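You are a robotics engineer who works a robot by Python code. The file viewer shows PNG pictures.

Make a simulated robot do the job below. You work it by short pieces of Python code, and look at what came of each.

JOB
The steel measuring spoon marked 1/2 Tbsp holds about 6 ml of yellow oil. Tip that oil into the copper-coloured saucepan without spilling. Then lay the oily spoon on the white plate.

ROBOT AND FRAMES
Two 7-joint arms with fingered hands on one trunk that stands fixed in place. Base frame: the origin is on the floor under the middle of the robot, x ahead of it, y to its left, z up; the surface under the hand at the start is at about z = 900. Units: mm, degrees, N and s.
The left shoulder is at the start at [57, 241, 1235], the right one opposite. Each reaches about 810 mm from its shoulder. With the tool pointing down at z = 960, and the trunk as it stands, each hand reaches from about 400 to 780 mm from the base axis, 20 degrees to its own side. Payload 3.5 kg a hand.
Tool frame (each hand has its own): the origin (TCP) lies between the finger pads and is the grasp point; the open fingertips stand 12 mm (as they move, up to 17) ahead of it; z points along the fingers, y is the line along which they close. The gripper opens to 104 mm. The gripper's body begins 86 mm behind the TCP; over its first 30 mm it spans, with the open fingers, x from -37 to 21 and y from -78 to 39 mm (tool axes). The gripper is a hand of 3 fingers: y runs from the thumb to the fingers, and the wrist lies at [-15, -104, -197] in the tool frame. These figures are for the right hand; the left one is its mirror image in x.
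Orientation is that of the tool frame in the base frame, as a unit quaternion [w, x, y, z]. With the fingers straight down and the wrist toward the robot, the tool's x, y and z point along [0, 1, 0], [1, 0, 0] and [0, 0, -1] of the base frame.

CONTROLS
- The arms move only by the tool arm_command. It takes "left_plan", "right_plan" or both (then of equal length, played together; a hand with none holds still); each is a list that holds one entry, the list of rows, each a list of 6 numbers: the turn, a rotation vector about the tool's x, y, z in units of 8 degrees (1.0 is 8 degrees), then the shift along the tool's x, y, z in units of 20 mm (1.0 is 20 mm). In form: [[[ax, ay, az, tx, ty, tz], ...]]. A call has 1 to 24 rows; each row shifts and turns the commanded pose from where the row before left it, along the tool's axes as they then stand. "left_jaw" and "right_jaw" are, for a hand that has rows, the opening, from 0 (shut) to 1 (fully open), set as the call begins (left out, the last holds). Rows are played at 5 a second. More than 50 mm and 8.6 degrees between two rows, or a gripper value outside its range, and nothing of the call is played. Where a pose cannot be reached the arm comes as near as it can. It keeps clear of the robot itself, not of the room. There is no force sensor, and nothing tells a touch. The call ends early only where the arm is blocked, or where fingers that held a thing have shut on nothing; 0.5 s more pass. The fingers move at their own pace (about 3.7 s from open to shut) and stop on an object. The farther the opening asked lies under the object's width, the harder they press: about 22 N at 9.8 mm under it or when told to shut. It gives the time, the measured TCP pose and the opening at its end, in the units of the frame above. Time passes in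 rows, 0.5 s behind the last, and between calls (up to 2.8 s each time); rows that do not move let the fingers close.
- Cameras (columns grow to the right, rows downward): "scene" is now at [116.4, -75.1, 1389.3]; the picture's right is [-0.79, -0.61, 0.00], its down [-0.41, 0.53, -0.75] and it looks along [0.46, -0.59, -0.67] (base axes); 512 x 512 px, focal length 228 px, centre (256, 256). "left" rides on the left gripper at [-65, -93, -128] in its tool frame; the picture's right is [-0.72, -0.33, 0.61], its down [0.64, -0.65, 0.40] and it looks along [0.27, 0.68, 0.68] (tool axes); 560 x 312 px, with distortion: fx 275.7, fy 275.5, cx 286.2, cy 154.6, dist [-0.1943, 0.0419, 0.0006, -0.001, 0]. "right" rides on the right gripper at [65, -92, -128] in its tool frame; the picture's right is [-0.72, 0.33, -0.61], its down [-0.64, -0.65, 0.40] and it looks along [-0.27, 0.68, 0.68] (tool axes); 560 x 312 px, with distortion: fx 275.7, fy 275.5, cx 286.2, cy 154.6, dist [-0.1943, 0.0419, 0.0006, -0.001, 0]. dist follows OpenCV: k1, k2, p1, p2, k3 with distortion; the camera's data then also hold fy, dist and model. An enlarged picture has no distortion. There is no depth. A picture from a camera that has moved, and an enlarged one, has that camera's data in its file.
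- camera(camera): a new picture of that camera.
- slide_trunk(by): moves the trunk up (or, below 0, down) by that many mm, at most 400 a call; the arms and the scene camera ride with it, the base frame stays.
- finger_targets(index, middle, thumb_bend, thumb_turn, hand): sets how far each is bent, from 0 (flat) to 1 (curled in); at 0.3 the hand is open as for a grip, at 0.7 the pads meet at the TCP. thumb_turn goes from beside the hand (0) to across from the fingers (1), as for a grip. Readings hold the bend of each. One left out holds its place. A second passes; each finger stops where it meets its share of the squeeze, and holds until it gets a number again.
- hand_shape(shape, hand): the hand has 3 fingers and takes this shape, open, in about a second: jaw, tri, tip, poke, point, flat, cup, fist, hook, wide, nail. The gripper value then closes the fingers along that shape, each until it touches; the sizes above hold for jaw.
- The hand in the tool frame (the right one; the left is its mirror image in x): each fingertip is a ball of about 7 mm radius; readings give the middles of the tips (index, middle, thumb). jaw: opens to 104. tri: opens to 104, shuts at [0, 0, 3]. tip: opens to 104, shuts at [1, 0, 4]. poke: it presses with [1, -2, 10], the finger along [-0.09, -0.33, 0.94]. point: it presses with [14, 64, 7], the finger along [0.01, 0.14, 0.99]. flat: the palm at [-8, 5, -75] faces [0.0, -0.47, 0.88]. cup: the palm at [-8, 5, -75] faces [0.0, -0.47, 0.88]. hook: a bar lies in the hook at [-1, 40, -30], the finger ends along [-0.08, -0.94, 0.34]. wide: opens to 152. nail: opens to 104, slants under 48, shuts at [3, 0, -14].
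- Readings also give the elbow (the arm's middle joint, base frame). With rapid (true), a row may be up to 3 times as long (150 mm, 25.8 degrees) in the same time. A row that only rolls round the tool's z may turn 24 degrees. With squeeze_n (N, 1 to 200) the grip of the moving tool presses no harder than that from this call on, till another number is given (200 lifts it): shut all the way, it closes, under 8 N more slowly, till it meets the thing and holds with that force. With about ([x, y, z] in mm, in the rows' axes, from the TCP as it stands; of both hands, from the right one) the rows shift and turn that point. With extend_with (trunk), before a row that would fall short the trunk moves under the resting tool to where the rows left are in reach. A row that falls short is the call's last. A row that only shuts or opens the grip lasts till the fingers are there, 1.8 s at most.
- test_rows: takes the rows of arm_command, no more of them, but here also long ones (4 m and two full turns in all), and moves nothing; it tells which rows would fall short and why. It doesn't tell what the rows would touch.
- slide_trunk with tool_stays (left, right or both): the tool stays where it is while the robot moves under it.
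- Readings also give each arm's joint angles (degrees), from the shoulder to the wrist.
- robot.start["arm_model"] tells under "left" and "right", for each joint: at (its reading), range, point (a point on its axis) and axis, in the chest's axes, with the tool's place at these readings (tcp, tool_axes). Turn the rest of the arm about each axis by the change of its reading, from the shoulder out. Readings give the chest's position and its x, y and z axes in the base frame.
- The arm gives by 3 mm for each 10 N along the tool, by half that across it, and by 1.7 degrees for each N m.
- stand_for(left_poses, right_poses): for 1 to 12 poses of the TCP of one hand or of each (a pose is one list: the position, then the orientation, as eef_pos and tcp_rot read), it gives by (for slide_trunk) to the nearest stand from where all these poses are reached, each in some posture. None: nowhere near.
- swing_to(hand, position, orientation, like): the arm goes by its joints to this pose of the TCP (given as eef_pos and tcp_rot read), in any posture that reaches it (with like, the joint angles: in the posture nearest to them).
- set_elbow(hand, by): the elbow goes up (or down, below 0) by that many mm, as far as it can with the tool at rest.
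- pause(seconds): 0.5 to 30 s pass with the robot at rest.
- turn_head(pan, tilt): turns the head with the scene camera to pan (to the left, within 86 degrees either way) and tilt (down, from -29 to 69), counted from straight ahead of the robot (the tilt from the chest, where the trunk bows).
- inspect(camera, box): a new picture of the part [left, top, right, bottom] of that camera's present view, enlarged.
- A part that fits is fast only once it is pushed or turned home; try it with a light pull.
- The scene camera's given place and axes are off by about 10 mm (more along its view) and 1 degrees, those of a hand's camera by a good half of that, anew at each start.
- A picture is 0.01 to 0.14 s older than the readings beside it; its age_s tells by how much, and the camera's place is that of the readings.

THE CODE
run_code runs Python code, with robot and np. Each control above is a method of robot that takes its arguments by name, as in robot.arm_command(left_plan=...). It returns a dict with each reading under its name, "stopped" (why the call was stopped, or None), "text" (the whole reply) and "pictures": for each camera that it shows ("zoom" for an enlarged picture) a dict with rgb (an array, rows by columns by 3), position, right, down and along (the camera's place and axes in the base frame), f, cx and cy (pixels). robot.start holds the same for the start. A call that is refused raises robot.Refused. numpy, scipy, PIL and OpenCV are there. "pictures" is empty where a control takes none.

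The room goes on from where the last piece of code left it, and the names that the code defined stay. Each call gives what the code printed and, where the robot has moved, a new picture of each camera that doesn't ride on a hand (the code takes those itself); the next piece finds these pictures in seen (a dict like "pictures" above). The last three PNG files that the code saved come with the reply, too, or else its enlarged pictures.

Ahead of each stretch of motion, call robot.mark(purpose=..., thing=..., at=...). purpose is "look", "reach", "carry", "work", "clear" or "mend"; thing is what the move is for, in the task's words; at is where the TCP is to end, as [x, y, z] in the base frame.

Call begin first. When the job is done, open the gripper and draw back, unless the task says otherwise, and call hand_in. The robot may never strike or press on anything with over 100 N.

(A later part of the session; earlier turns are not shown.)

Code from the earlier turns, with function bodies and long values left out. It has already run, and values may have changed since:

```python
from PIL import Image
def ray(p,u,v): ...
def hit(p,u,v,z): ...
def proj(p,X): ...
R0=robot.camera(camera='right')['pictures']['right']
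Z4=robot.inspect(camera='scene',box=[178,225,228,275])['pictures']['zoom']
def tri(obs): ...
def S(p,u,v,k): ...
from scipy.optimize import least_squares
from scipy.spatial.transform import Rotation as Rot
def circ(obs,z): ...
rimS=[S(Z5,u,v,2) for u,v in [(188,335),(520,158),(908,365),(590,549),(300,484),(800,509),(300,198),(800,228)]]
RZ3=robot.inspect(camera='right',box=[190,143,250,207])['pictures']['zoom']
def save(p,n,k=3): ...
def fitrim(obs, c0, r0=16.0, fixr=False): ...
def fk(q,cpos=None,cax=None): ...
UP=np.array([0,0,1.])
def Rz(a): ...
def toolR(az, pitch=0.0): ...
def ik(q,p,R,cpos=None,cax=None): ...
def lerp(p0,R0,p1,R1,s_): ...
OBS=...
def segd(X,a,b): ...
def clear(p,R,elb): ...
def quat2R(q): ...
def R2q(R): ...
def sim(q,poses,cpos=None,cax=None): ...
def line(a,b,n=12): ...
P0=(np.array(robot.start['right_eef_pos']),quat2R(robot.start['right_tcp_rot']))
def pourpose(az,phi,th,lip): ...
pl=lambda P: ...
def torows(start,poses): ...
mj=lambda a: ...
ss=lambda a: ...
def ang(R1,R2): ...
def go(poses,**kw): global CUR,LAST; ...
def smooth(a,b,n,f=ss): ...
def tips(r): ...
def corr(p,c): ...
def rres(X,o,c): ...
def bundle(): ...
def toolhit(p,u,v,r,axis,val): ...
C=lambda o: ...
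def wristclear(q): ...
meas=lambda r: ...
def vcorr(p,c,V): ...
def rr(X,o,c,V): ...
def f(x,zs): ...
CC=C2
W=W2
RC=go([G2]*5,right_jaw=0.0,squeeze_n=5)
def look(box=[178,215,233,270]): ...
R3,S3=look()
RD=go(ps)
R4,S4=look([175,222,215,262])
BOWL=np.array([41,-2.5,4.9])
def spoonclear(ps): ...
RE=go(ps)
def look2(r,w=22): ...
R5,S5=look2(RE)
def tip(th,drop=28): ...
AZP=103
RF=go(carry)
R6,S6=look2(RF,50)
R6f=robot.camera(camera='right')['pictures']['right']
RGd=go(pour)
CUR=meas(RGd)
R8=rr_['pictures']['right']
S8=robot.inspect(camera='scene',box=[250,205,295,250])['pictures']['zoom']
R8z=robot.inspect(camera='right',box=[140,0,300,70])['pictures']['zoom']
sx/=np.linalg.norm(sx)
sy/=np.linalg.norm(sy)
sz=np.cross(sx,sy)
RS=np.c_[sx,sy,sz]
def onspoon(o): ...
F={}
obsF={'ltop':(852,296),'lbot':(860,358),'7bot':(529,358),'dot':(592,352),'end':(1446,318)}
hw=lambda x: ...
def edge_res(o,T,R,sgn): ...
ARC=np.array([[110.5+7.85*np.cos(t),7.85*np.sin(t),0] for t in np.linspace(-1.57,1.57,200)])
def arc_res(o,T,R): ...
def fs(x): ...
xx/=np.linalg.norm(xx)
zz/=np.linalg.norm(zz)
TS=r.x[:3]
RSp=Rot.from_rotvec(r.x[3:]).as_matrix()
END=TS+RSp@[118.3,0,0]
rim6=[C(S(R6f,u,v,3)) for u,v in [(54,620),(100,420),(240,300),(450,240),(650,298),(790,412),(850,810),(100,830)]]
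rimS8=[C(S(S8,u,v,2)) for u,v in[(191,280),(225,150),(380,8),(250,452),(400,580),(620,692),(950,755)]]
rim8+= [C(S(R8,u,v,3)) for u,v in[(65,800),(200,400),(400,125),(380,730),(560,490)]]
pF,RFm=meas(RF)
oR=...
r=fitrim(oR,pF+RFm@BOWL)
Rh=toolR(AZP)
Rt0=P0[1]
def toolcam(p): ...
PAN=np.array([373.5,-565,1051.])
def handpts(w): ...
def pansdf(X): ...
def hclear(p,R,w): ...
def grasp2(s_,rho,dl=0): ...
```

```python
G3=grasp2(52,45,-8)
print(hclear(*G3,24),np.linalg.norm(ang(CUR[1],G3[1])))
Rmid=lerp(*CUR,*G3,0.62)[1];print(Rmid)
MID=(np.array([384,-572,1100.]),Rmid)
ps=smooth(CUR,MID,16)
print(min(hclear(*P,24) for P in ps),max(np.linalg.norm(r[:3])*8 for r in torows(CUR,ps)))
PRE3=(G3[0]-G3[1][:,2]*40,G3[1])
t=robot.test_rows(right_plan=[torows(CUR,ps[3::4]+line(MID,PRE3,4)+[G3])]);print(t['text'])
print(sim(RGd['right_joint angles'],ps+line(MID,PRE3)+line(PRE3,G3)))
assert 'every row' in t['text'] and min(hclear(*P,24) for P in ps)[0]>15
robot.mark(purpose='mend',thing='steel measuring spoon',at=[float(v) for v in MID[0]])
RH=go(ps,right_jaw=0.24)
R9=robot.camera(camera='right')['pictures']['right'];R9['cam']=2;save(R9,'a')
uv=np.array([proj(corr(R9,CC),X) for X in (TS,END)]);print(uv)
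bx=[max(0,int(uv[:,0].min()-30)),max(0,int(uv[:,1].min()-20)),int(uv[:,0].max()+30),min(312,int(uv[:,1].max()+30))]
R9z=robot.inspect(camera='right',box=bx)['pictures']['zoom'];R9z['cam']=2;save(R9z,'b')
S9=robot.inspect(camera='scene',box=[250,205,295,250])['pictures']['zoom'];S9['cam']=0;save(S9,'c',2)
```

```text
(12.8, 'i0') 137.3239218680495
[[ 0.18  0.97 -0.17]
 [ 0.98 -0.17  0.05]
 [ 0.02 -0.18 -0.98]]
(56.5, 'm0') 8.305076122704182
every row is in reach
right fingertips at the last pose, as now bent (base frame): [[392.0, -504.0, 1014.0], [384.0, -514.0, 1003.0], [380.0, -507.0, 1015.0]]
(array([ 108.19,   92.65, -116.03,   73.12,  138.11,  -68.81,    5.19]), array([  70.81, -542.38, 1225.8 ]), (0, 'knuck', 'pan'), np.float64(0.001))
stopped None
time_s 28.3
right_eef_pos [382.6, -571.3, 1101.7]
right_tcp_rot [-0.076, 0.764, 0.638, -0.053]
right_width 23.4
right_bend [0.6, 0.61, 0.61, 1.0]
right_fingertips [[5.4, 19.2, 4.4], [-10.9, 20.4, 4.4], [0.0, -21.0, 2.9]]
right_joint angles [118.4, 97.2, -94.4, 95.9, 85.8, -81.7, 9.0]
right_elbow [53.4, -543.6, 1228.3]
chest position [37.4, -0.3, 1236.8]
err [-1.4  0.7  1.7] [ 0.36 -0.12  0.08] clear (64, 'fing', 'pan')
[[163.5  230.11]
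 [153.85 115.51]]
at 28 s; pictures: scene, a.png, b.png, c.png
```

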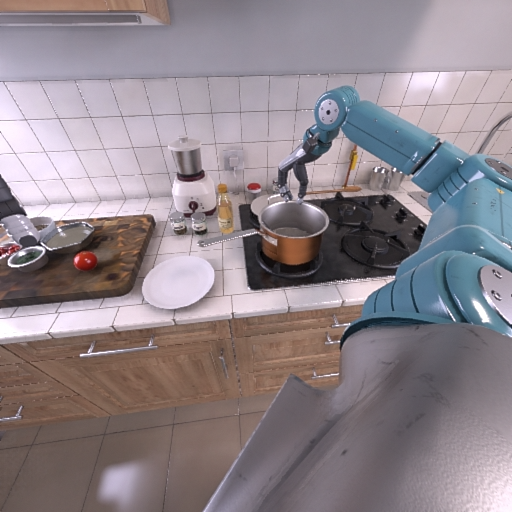

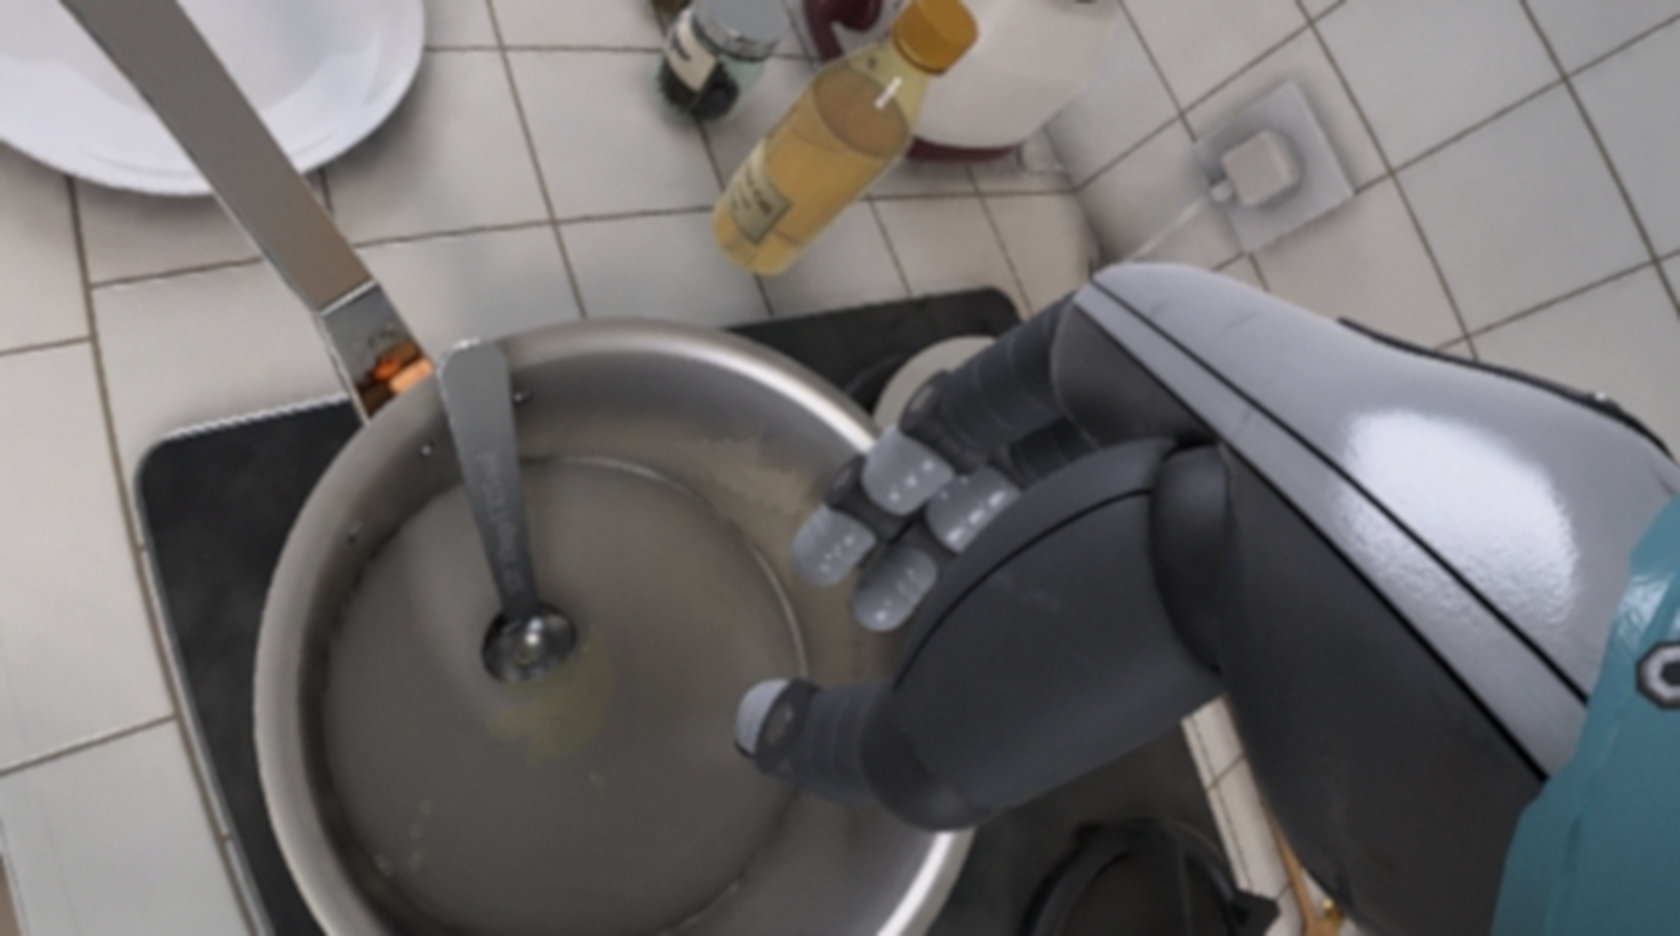

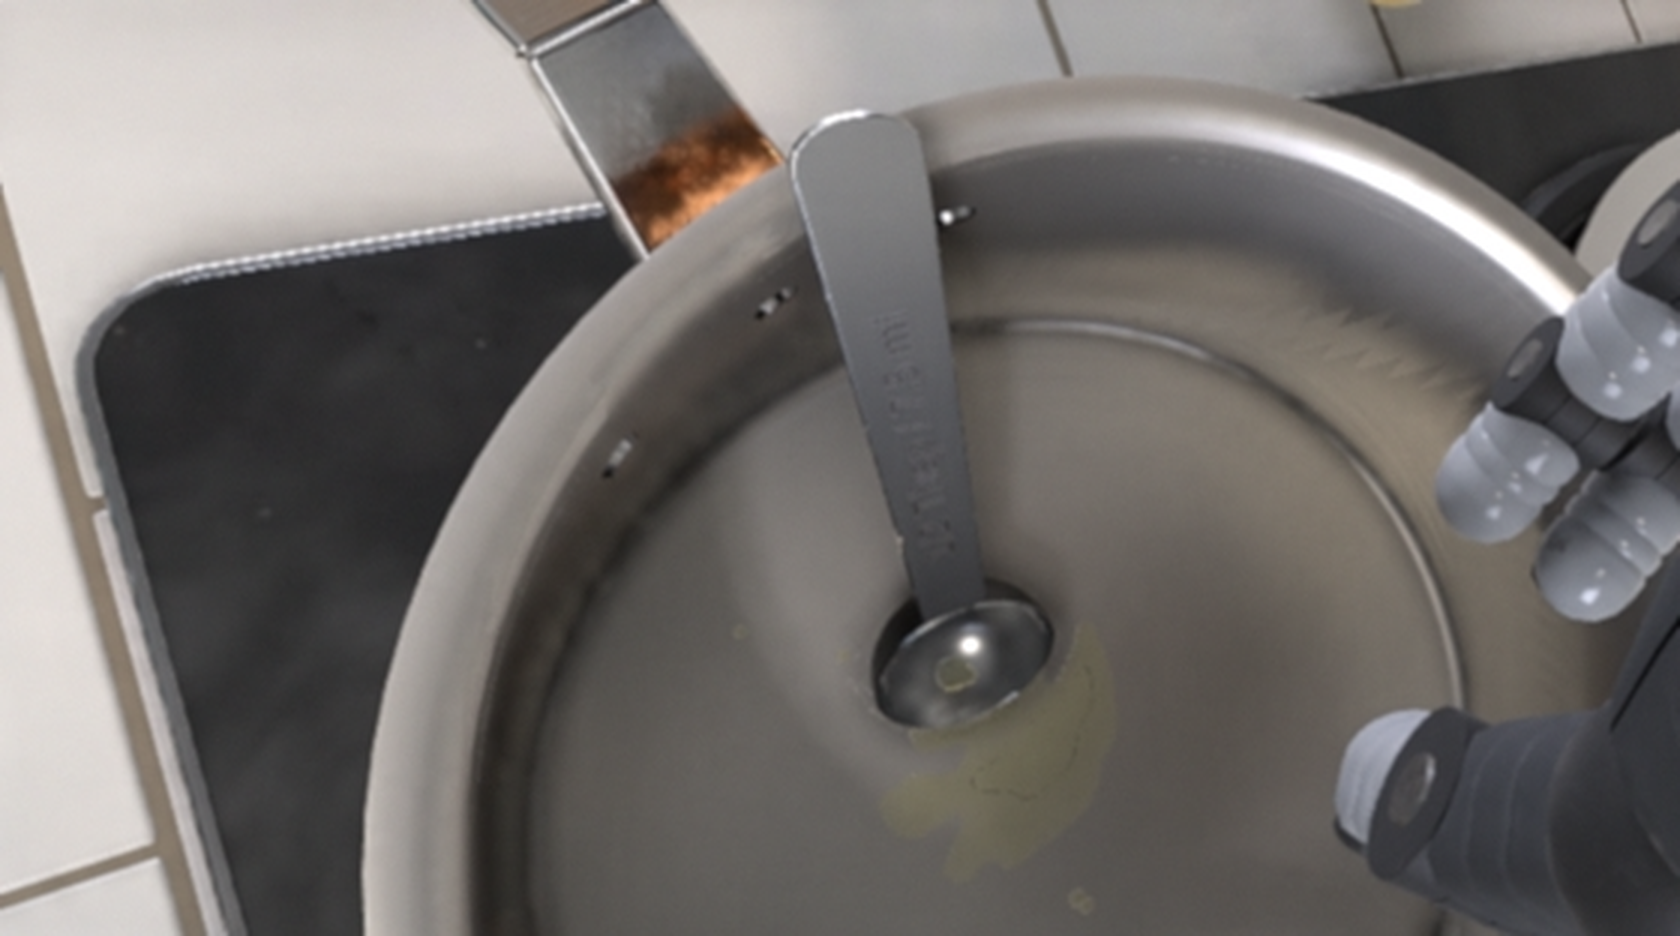

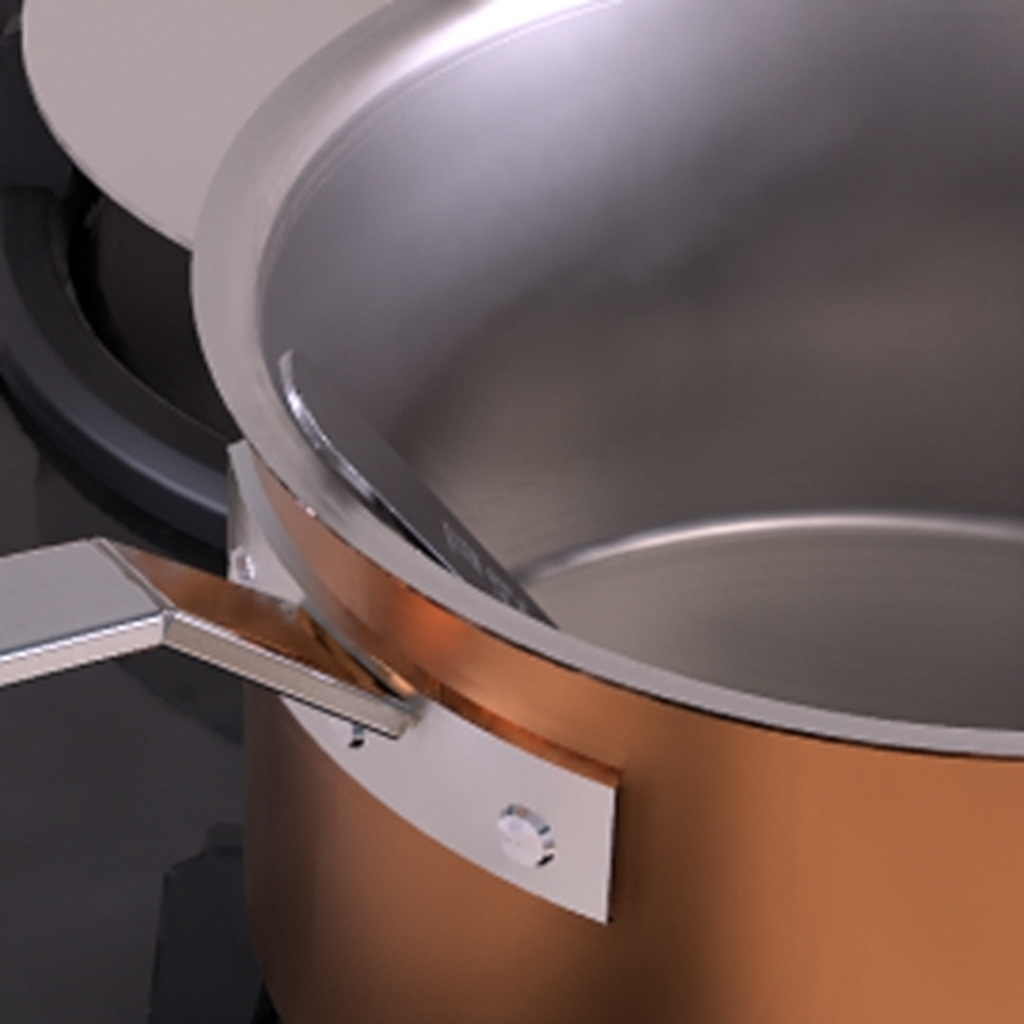

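```python
rim9=[S(R9z,u,v,3) for u,v in[(363,880),(420,590),(550,350),(700,215),(1120,74),(1330,103),(1560,245)]]+[S(R9,u,v,3) for u,v in[(965,850),(910,930),(315,925)]]
rim8o=[S(R8z,u,v,3) for u,v in[(1245,20),(1283,170),(1230,550),(1170,740),(1090,925)]]+[S(R8,u,v,3) for u,v in[(65,800),(200,400),(400,125),(380,730),(560,490)]]
rimSo=[S(S9,u,v,2) for u,v in[(191,280),(225,150),(380,8),(250,452),(400,580),(620,692),(950,755)]]
bowl9=[S(R9z,u,v,3) for u,v in[(878,690),(900,648),(960,611),(1010,600),(1050,628),(1035,675),(985,712),(930,729),(890,718)]]
for p in (R8,R8z): p['view']=0
for p in (R9,R9z): p['view']=1
for p in (S8,S9): p['view']=2
VP=[meas(RGd)[0],meas(RH)[0],S9['position']]
tt=np.linspace(0,2*np.pi,4000);UC=np.c_[np.cos(tt),np.sin(tt),0*tt]
def fs2(x):
    T=x[:3];R=Rot.from_rotvec(x[3:6]).as_matrix();V=x[6:24].reshape(3,6);pc=x[24:27];pr=x[27]
    out=list((V/np.array([.6,.6,.6,.2,.2,.2])).ravel())+[(pr-98)/1]
    rayv=lambda o:ray(vcorr(o[0],CC,V),o[1],o[2])
    def edge(o,sg):
        a,d=rayv(o);A=T+R@[20,sg*hw(20),0];B=T+R@[110,sg*hw(110),0];n=np.cross(B-A,d);return (A-a)@n/np.linalg.norm(n)
    def circle(o,c,Rc,r):
        a,d=rayv(o);v=c+r*UC@Rc.T-a;i=np.linalg.norm(v-np.outer(v@d,d),axis=1).argmin();tg=Rc@[-UC[i,1],UC[i,0],0];n=np.cross(tg,d);return v[i]@n/np.linalg.norm(n)
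    for n,uv in obsF.items(): out+=list(rr(T+R@(F[n]+[0,.6,0]),S(R8z,*uv,3),CC,V)/.6)
    out+=list(rr(T+R@[118.5,0,0],S(R9z,850,118,3),CC,V)/.6)
    out+=[edge(S(R8z,u,v,3),sg)/.3 for u,v,sg in[(520,242,1),(1300,231,1),(320,405,-1),(1280,422,-1)]]
    out+=[edge(S(R9z,u,v,3),sg)/.3 for u,v,sg in[(796,185,1),(920,612,1),(920,145,-1),(985,598,-1)]]
    out+=[edge(S(S9,u,v,2),sg)/.6 for u,v,sg in[(345,465,1),(440,562,1),(555,624,-1),(430,490,-1)]]
    out+=[circle(o,T,R,15.7)/.4 for o in bowl9]
    out+=[circle(o,pc,np.eye(3),pr)/.7 for o in rim9+rim8o+rimSo]
    return out
r=least_squares(fs2,np.r_[TS+[8,-4,0],Rot.from_matrix(RSp).as_rotvec(),np.zeros(18),PAN,98],diff_step=None,x_scale='jac')
print(r.cost,r.x[6:24].reshape(3,6),r.x[24:],r.fun.round(1)[19:])
TS=r.x[:3];RSp=Rot.from_rotvec(r.x[3:6]).as_matrix();END=TS+RSp@[118.3,0,0];PAN=r.x[24:27]
print(TS,RSp,END,sep='\n');print('incl',np.degrees(np.arcsin(RSp[2,0])),'az',np.degrees(np.arctan2(RSp[1,0],RSp[0,0])))
for s_ in (45,50,55):
    for rho in (35,45,55):
        print(s_,rho,[(dl,hclear(*grasp2(s_,rho,dl),24)) for dl in (0,-5,-10,-15)])
Rb=robot.inspect(camera='right',box=[100,180,240,312])['pictures']['zoom'];save(Rb,'a')
```

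```text
16.9513752389662 [[ 0.17 -0.4   0.3   0.05 -0.02 -0.02]
 [-0.19  0.33 -0.2   0.05  0.09  0.01]
 [ 0.02  0.08 -0.11  0.17  0.07  0.06]] [ 374.83 -564.08 1049.78   98.27] [-0.5 -0.1 -1.2  0.   0.3 -0.2  0.5  0.6  0.5  0.2  0.3  0.3 -0.2 -1.1
  0.2 -0.2  0.2 -0.1 -0.7 -0.5 -0.7  1.1 -0.4  0.2  0.5 -0.8  0.1 -0.3
  0.1  0.5 -0.7 -0.2 -0.1  1.3 -0.1  0.1  0.   0.9 -0.2  0.  -0.9  0.
 -0.7 -0.4  1.1  0.4  1.5 -2.7  2.2 -0.5 -0.6 -0.3  0.2  0.1 -0.2 -0.2
  0.5  0.3  0.5 -0.3  0.2  0.2  0.5 -0.5  0.7 -0.1]
[ 377.2  -537.17  967.03]
[[ 0.34 -0.73 -0.6 ]
 [ 0.49  0.68 -0.54]
 [ 0.8  -0.11  0.59]]
[ 417.89 -478.97 1061.65]
incl 53.11083230394466 az 55.03897912004551
45 35 [(0, (2.7, 'p20')), (-5, (13.4, 'p20')), (-10, (16.7, 'm1')), (-15, (15.5, 'm1'))]
45 45 [(0, (2.1, 'p20')), (-5, (11.1, 'p20')), (-10, (10.0, 'm1')), (-15, (8.7, 'm1'))]
45 55 [(0, (-3.1, 'p20')), (-5, (0.0, 'p10')), (-10, (-0.8, 'p10')), (-15, (-0.2, 'p10'))]
50 35 [(0, (7.7, 'p20')), (-5, (14.1, 'i0')), (-10, (13.8, 'i0')), (-15, (13.5, 'm1'))]
50 45 [(0, (7.0, 'p11')), (-5, (9.2, 'm1')), (-10, (7.9, 'm1')), (-15, (6.5, 'm1'))]
50 55 [(0, (0.1, 'p10')), (-5, (-1.0, 'p10')), (-10, (-0.8, 'p10')), (-15, (-0.8, 'm2'))]
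55 35 [(0, (11.5, 'i0')), (-5, (11.1, 'i0')), (-10, (10.8, 'i0')), (-15, (10.5, 'i0'))]
55 45 [(0, (8.4, 'm1')), (-5, (7.1, 'm1')), (-10, (5.7, 'm1')), (-15, (4.3, 'm1'))]
55 55 [(0, (-0.9, 'p10')), (-5, (-1.4, 'p10')), (-10, (-0.5, 'm2')), (-15, (-2.1, 'm2'))]
at 28 s; pictures: a.png
```

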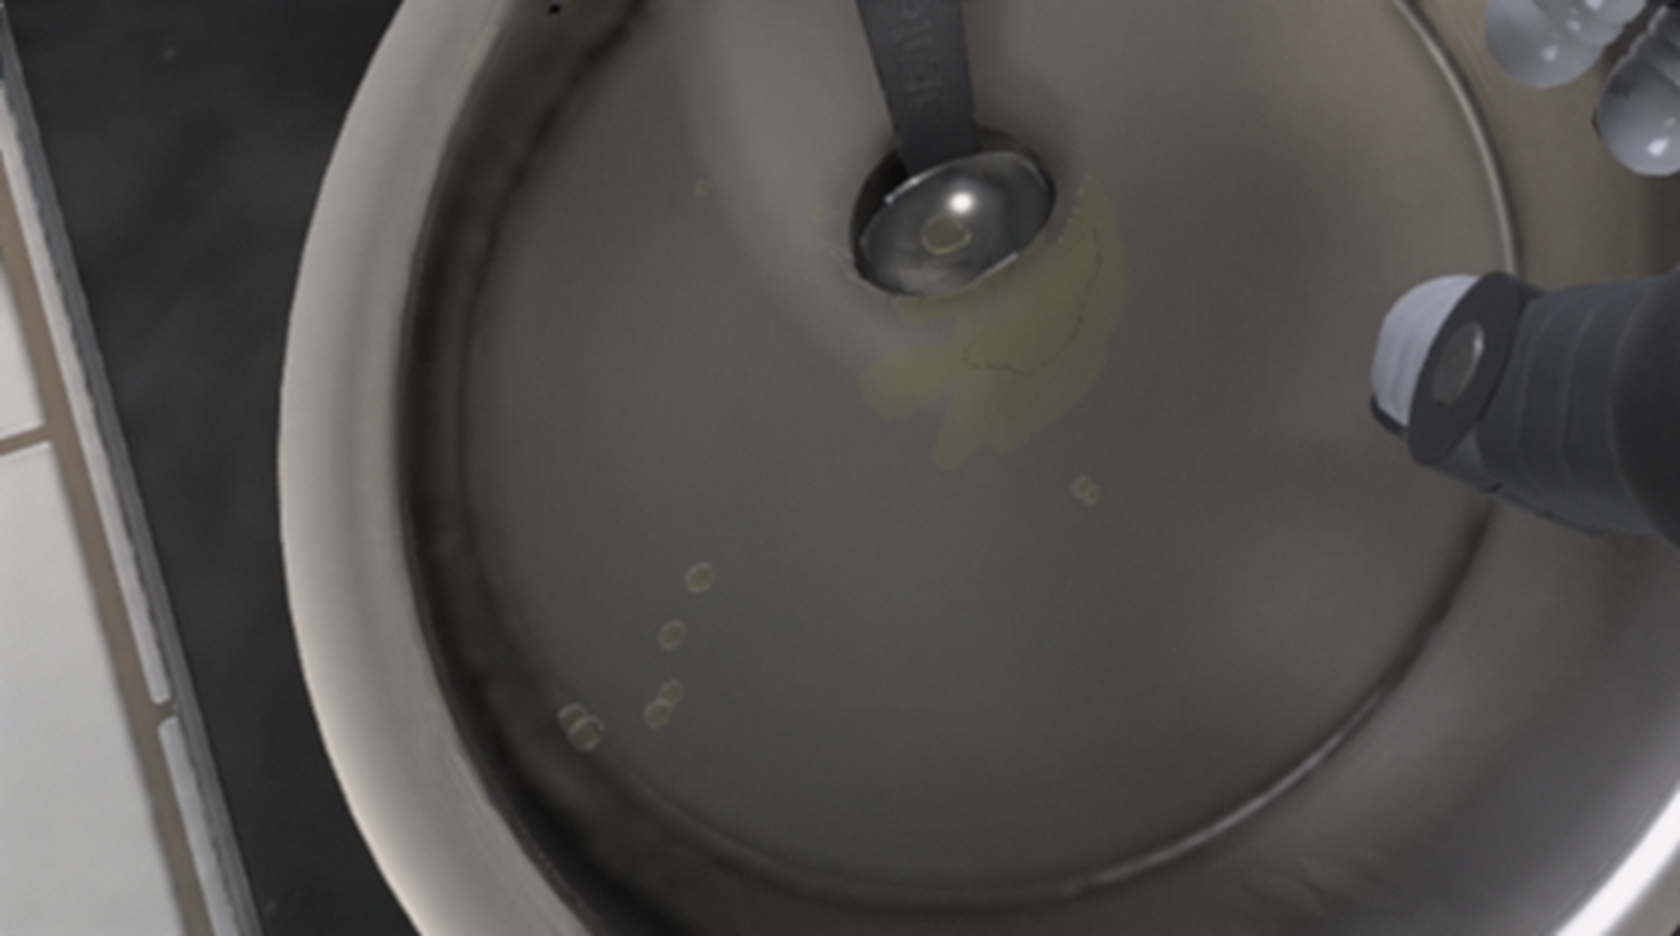

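```python
SPP=np.array([TS+RSp@[x,y*hw(min(x,110)),-.7] for x in np.linspace(16,118,52) for y in(-1,-.5,0,.5,1)])
def sclear(p,R,w):
    P,r,nm=handpts(w);X=p+P@R.T;d=np.linalg.norm(X[:,None]-SPP[None],axis=2).min(1)-r;i=d.argmin();return round(float(d[i]),1),nm[i]
G3=grasp2(50,43,-6);print(G3,hclear(*G3,21),sclear(*G3,21))
PRE3=(G3[0]-G3[1][:,2]*17+G3[1][:,0]*6,G3[1]);print(PRE3[0],hclear(*PRE3,21),sclear(*PRE3,21))
a0=CUR;ps=[]
for a in np.linspace(0,1,17)[1:]:
    R=lerp(*a0,*PRE3,ss(min(1,a*1.25)))[1];u=ss(a)
    p=a0[0]+(PRE3[0]-a0[0])*np.array([1-(1-u)**2,1-(1-u)**2,u]);ps.append((p,R))
print([hclear(*P,24) for P in ps]);print([sclear(*P,24) for P in ps])
print(robot.test_rows(right_plan=[torows(CUR,ps+[G3])])['text'],sim(RH['right_joint angles'],ps+[G3]))
Sa=robot.inspect(camera='scene',box=[230,180,370,320])['pictures']['zoom'];save(Sa,'a',2)
Sb=robot.inspect(camera='scene',box=[240,185,340,285])['pictures']['zoom'];save(Sb,'b',2)
```

```text
(array([ 395.13, -514.85, 1008.54]), array([[ 0.34,  0.94, -0.1 ],
       [ 0.58, -0.13,  0.81],
       [ 0.74, -0.33, -0.59]])) (11.5, 'm1') (6.1, 't0')
[ 398.76 -525.07 1022.94] (3.8, 'p20') (9.3, 'i0')
[(56.3, 'm0'), (54.5, 'm0'), (51.6, 'm0'), (47.2, 'm1'), (41.1, 'm1'), (33.7, 'm1'), (25.1, 'm1'), (16.9, 'm1'), (10.2, 'm1'), (8.1, 'm1'), (7.9, 'm1'), (7.8, 'm1'), (5.3, 'p20'), (4.2, 'p20'), (3.8, 'p20'), (3.8, 'p20')]
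[(81.7, 'i0'), (78.2, 'i0'), (72.7, 'i0'), (65.6, 'i0'), (57.4, 'i0'), (48.7, 'i0'), (40.1, 'i0'), (32.1, 'i0'), (25.1, 'i0'), (19.4, 'i0'), (15.3, 'i0'), (12.7, 'i0'), (11.3, 'i0'), (10.7, 'i0'), (10.6, 'i0'), (10.5, 'i0')]
every row is in reach
right fingertips at the last pose, as now bent (base frame): [[414.0, -510.0, 1006.0], [409.0, -520.0, 993.0], [375.0, -510.0, 1015.0]] (array([ 106.13,   91.84, -118.07,   70.46,  147.3 ,  -65.12,   -8.1 ]), array([  74.34, -542.16, 1225.06]), (5, 'knuck', 'pan'), np.float64(0.001))
at 28 s; pictures: scene, a.png, b.png
```

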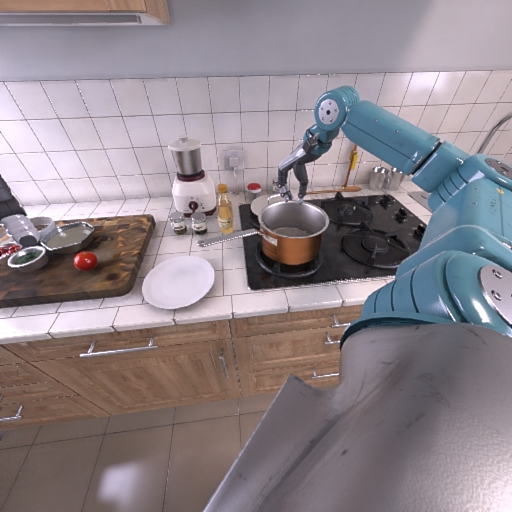

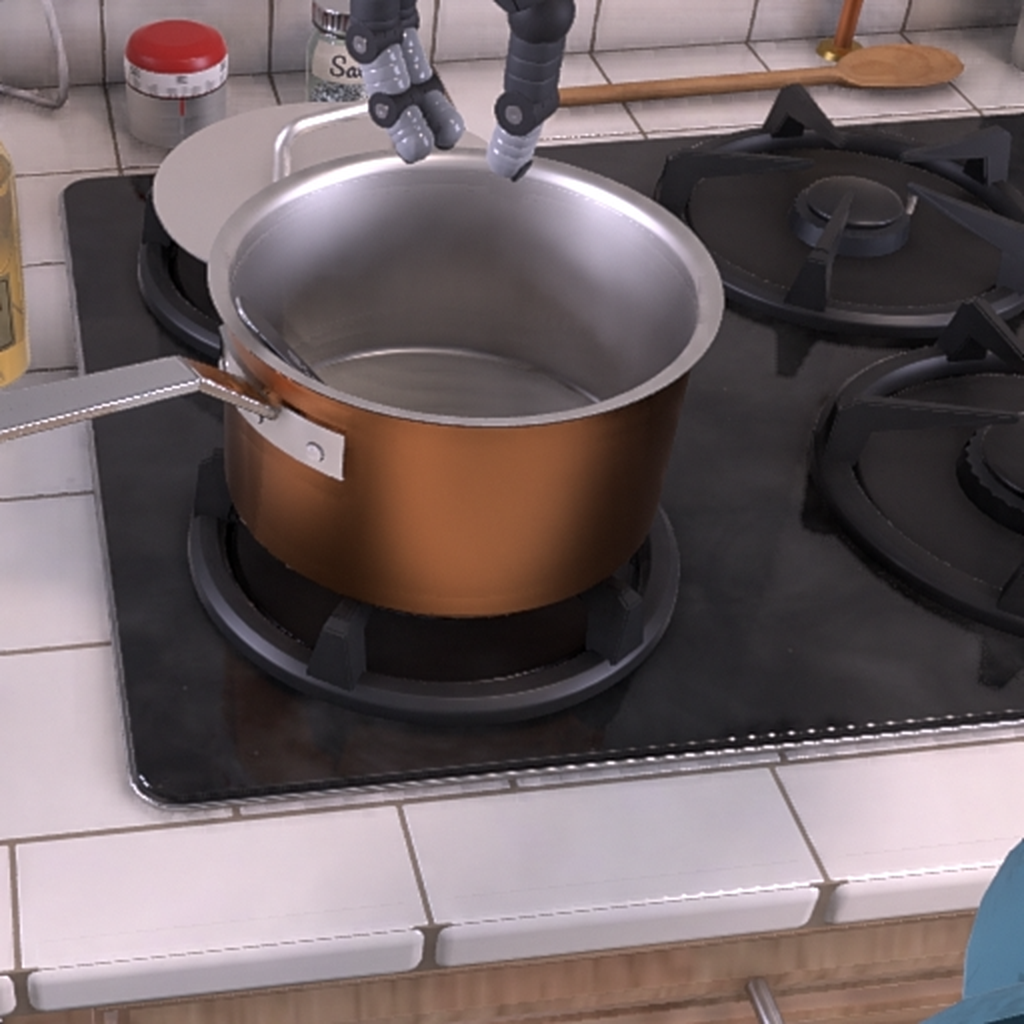

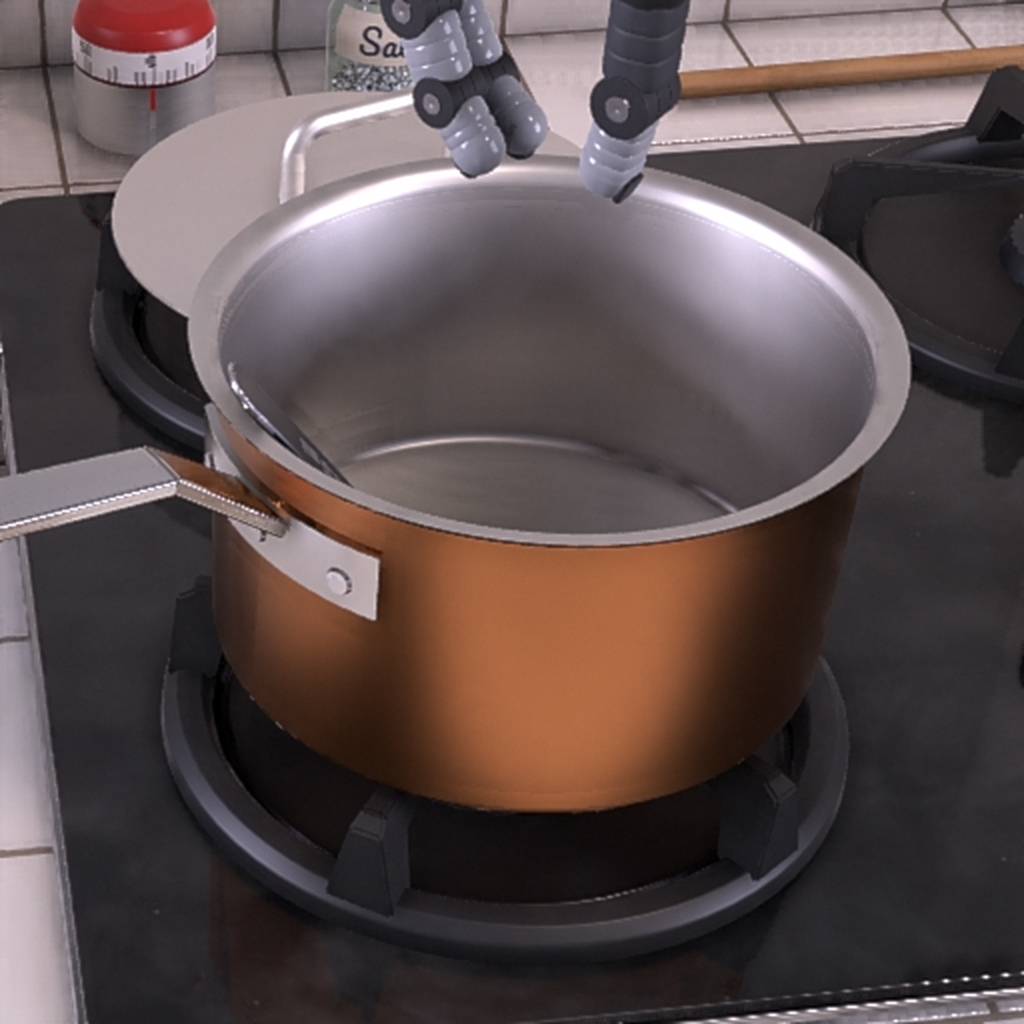

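```python
BOXP=np.array([[-37,y,z] for y in np.linspace(-78,39,14) for z in (-86,-96,-106,-116)])
def boxclear(p,R):
    d=pansdf(p+BOXP@R.T);return round(float(d.min()),1),BOXP[d.argmin()].round().tolist()
G3=grasp2(51,42,-7);print(hclear(*G3,20),boxclear(*G3))
g=grasp2(54,38,-16);PRE3=(g[0]-G3[1][:,2]*15,g[1])
a0=CUR;ps=[]
for a in np.linspace(0,1,15)[1:]:
    u=ss(a);R=lerp(*a0,*PRE3,u)[1]
    p=a0[0]+(PRE3[0]-a0[0])*np.array([u,1-(1-u)**1.3,u]);ps.append((p,R))
fin=line(PRE3,G3,4)
print([hclear(*P,21) for P in ps+fin]);print([sclear(*P,21) for P in ps+fin]);print([boxclear(*P) for P in ps[-4:]+fin])
ok=min(hclear(*P,21) for P in ps)[0]>9 and min(boxclear(*P) for P in ps)[0]>6 and min(sclear(*P,21) for P in ps)[0]>6
if ok:
    robot.mark(purpose='mend',thing='steel measuring spoon',at=[float(v) for v in G3[0]])
    RI=go(ps,right_jaw=0.2)
    R10=robot.inspect(camera='right',box=[150,115,370,290])['pictures']['zoom'];R10['cam']=2;save(R10,'a')
    S10=robot.inspect(camera='scene',box=[245,175,345,275])['pictures']['zoom'];S10['cam']=0;save(S10,'b',2)
    print([proj(corr(R10,CC),TS+RSp@v)*3 for v in ([118.5,0,0],[85,0,0],[68,-2,0],[51,0,0],[0,0,0])])
```

```text
(11.8, 'm1') (0.0, [-37.0, 39.0, -116.0])
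[(57.4, 'm0'), (55.4, 'm0'), (52.3, 'm1'), (47.6, 'm1'), (41.6, 'm1'), (34.3, 'm1'), (26.3, 'm1'), (18.5, 'm1'), (13.1, 'm1'), (11.7, 'm1'), (11.2, 'm1'), (10.8, 'm1'), (10.6, 'm1'), (10.5, 'm1'), (10.9, 'm1'), (11.2, 'm1'), (11.4, 'm1'), (11.4, 'm1')]
[(81.9, 'i0'), (78.4, 'i0'), (72.7, 'i0'), (65.4, 'i0'), (56.7, 'i0'), (47.4, 'i0'), (37.9, 'i0'), (28.9, 'i0'), (21.1, 'i0'), (15.0, 'i0'), (11.1, 'i0'), (9.2, 'i0'), (8.7, 'i0'), (8.7, 'i0'), (6.7, 'i0'), (5.6, 'i0'), (5.4, 'i0'), (6.0, 't0')]
[(20.7, [-37.0, 39.0, -86.0]), (15.0, [-37.0, 39.0, -86.0]), (12.2, [-37.0, 39.0, -86.0]), (11.5, [-37.0, 39.0, -86.0]), (7.4, [-37.0, 39.0, -96.0]), (3.1, [-37.0, 39.0, -106.0]), (1.0, [-37.0, 39.0, -116.0]), (0.0, [-37.0, 39.0, -116.0])]
stopped None
time_s 31.3
right_eef_pos [397.2, -524.1, 1022.5]
right_tcp_rot [-0.319, 0.752, 0.547, 0.183]
right_width 21.3
right_bend [0.62, 0.62, 0.61, 1.0]
right_fingertips [[5.7, 16.5, 4.4], [-10.6, 18.5, 4.1], [-0.4, -18.7, 2.4]]
right_joint angles [109.7, 96.6, -110.9, 79.9, 127.8, -62.7, 2.7]
right_elbow [52.7, -540.5, 1223.1]
chest position [37.2, -0.3, 1236.8]
err [-0.51  0.26  1.23] [ 0.06  0.08 -0.14] clear (19, 'knuck', 'pan')
[array([508.5 , 155.85]), array([693.49, 357.13]), array([787.1 , 435.57]), array([850.03, 527.47]), array([1041.17,  735.45])]
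at 31 s; pictures: scene, a.png, b.png
```

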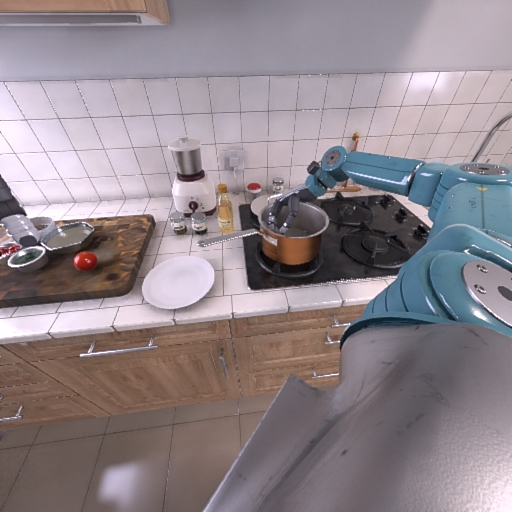

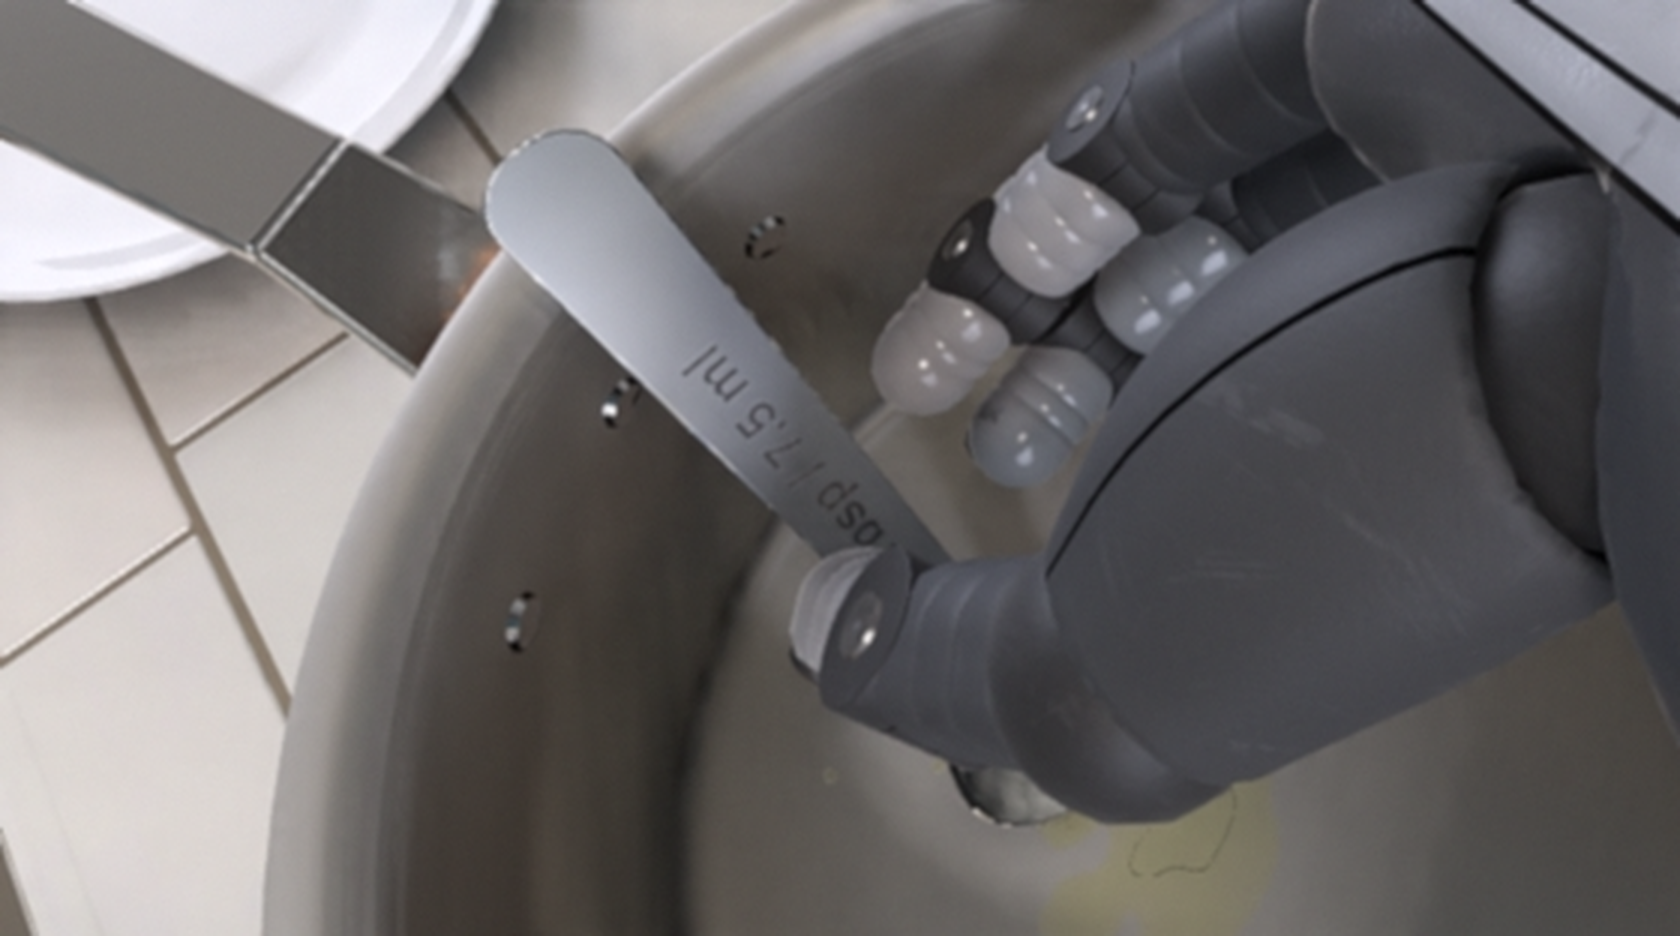

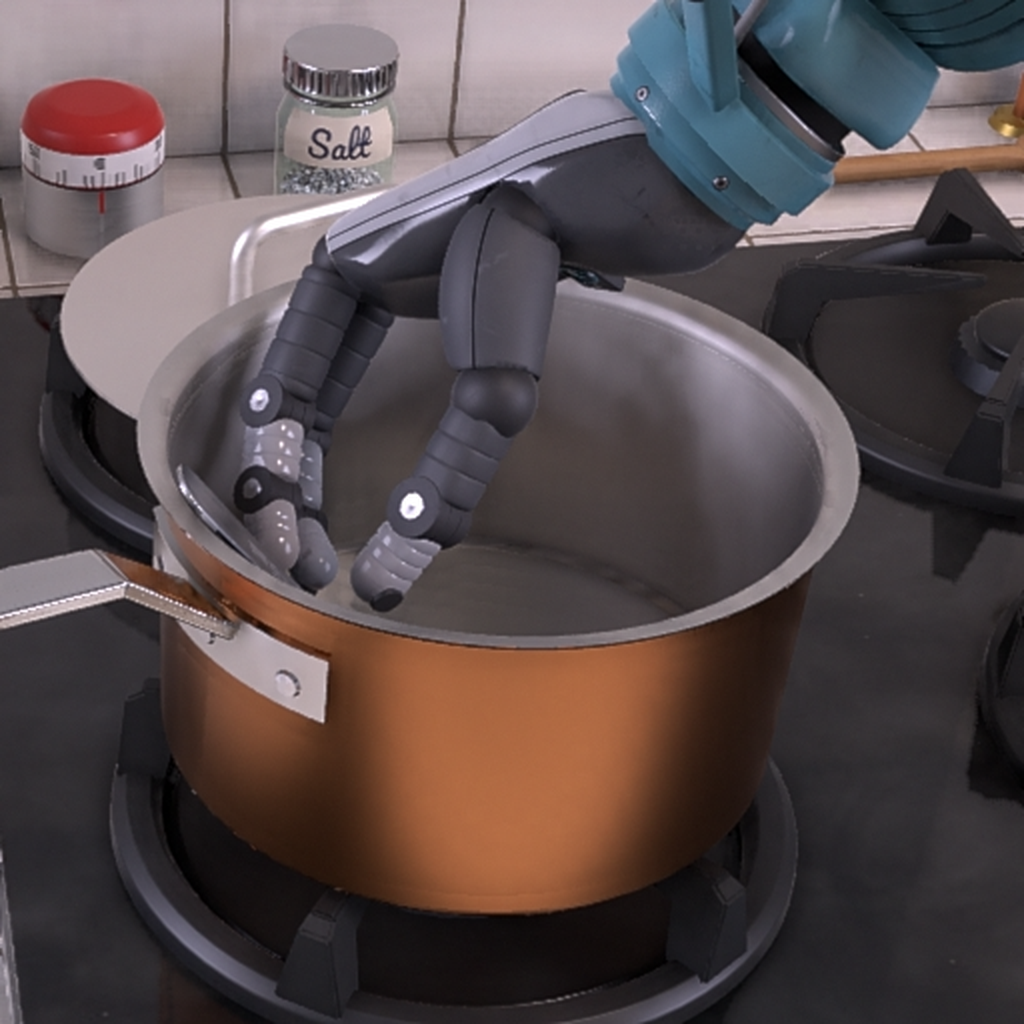

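```python
pI,RIm=meas(RI);tc=toolcam(R10)
e=[]
for v,uv in [([118.5,0,0],(511,152)),(F['ltop']+[0,.6,0],(683,376)),(F['lbot']+[0,.6,0],(714,346)),(F['7bot']+[0,.6,0],(794,441))]:
    X=RIm.T@(TS+RSp@v-pI);o,d=ray(tc,uv[0]/3,uv[1]/3);w=X-o;e.append(-(w-d*(w@d)));print(X,e[-1])
print([proj(corr(S10,CC),t)*2 for t in tips(RI)],proj(corr(S10,CC),END)*2)
off=RIm@np.mean(e[1:],0)
G3=grasp2(52,43,-8);G3=(G3[0]+off+G3[1]@np.array([0,-.7,.6]),G3[1])
print(hclear(*G3,21),sclear(*G3,21),pansdf(G3[0]+np.array([[-37,39,-86],[-37,10,-110],[-37,-20,-116],[-37,-50,-116],[-37,-78,-116],[-37,-78,-86]])@G3[1].T))
assert np.linalg.norm(off)<2
CUR=((CUR[0]+pI)/2,CUR[1])
robot.mark(purpose='mend',thing='steel measuring spoon',at=[float(v) for v in G3[0]])
RJ=go(smooth(CUR,G3,6))
R11=robot.inspect(camera='right',box=[150,115,370,290])['pictures']['zoom'];R11['cam']=2;save(R11,'a')
S11=robot.inspect(camera='scene',box=[250,185,325,260])['pictures']['zoom'];S11['cam']=0;save(S11,'b',2)
```

```text
[63.41 -0.44  0.55] [ 1.17  0.5  -0.35]
[31.81 -3.23 11.78] [ 0.    0.69 -0.41]
[31.27  1.01  8.47] [ 0.01  0.51 -0.33]
[14.39  0.94 13.32] [ 0.08  0.05 -0.  ]
[array([276.13, 555.06]), array([309.32, 570.24]), array([379.29, 580.16])] [178.75 485.72]
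(10.3, 'm1') (6.3, 't0') [16.07 19.65 29.1  33.45 32.62 27.26]
stopped None
time_s 32.8
right_eef_pos [395.9, -513.2, 1010.1]
right_tcp_rot [-0.384, 0.719, 0.538, 0.214]
right_width 21.3
right_bend [0.62, 0.62, 0.61, 1.0]
right_fingertips [[5.7, 16.5, 4.4], [-10.6, 18.5, 4.1], [-0.4, -18.7, 2.4]]
right_joint angles [106.9, 92.9, -116.3, 72.8, 143.1, -64.9, -5.7]
right_elbow [70.4, -543.6, 1226.1]
chest position [37.2, -0.3, 1236.8]
err [ 0.34  0.27 -0.06] [-0.13 -0.15 -0.17] clear (13, 'knuck', 'pan')
at 33 s; pictures: scene, a.png, b.png
```

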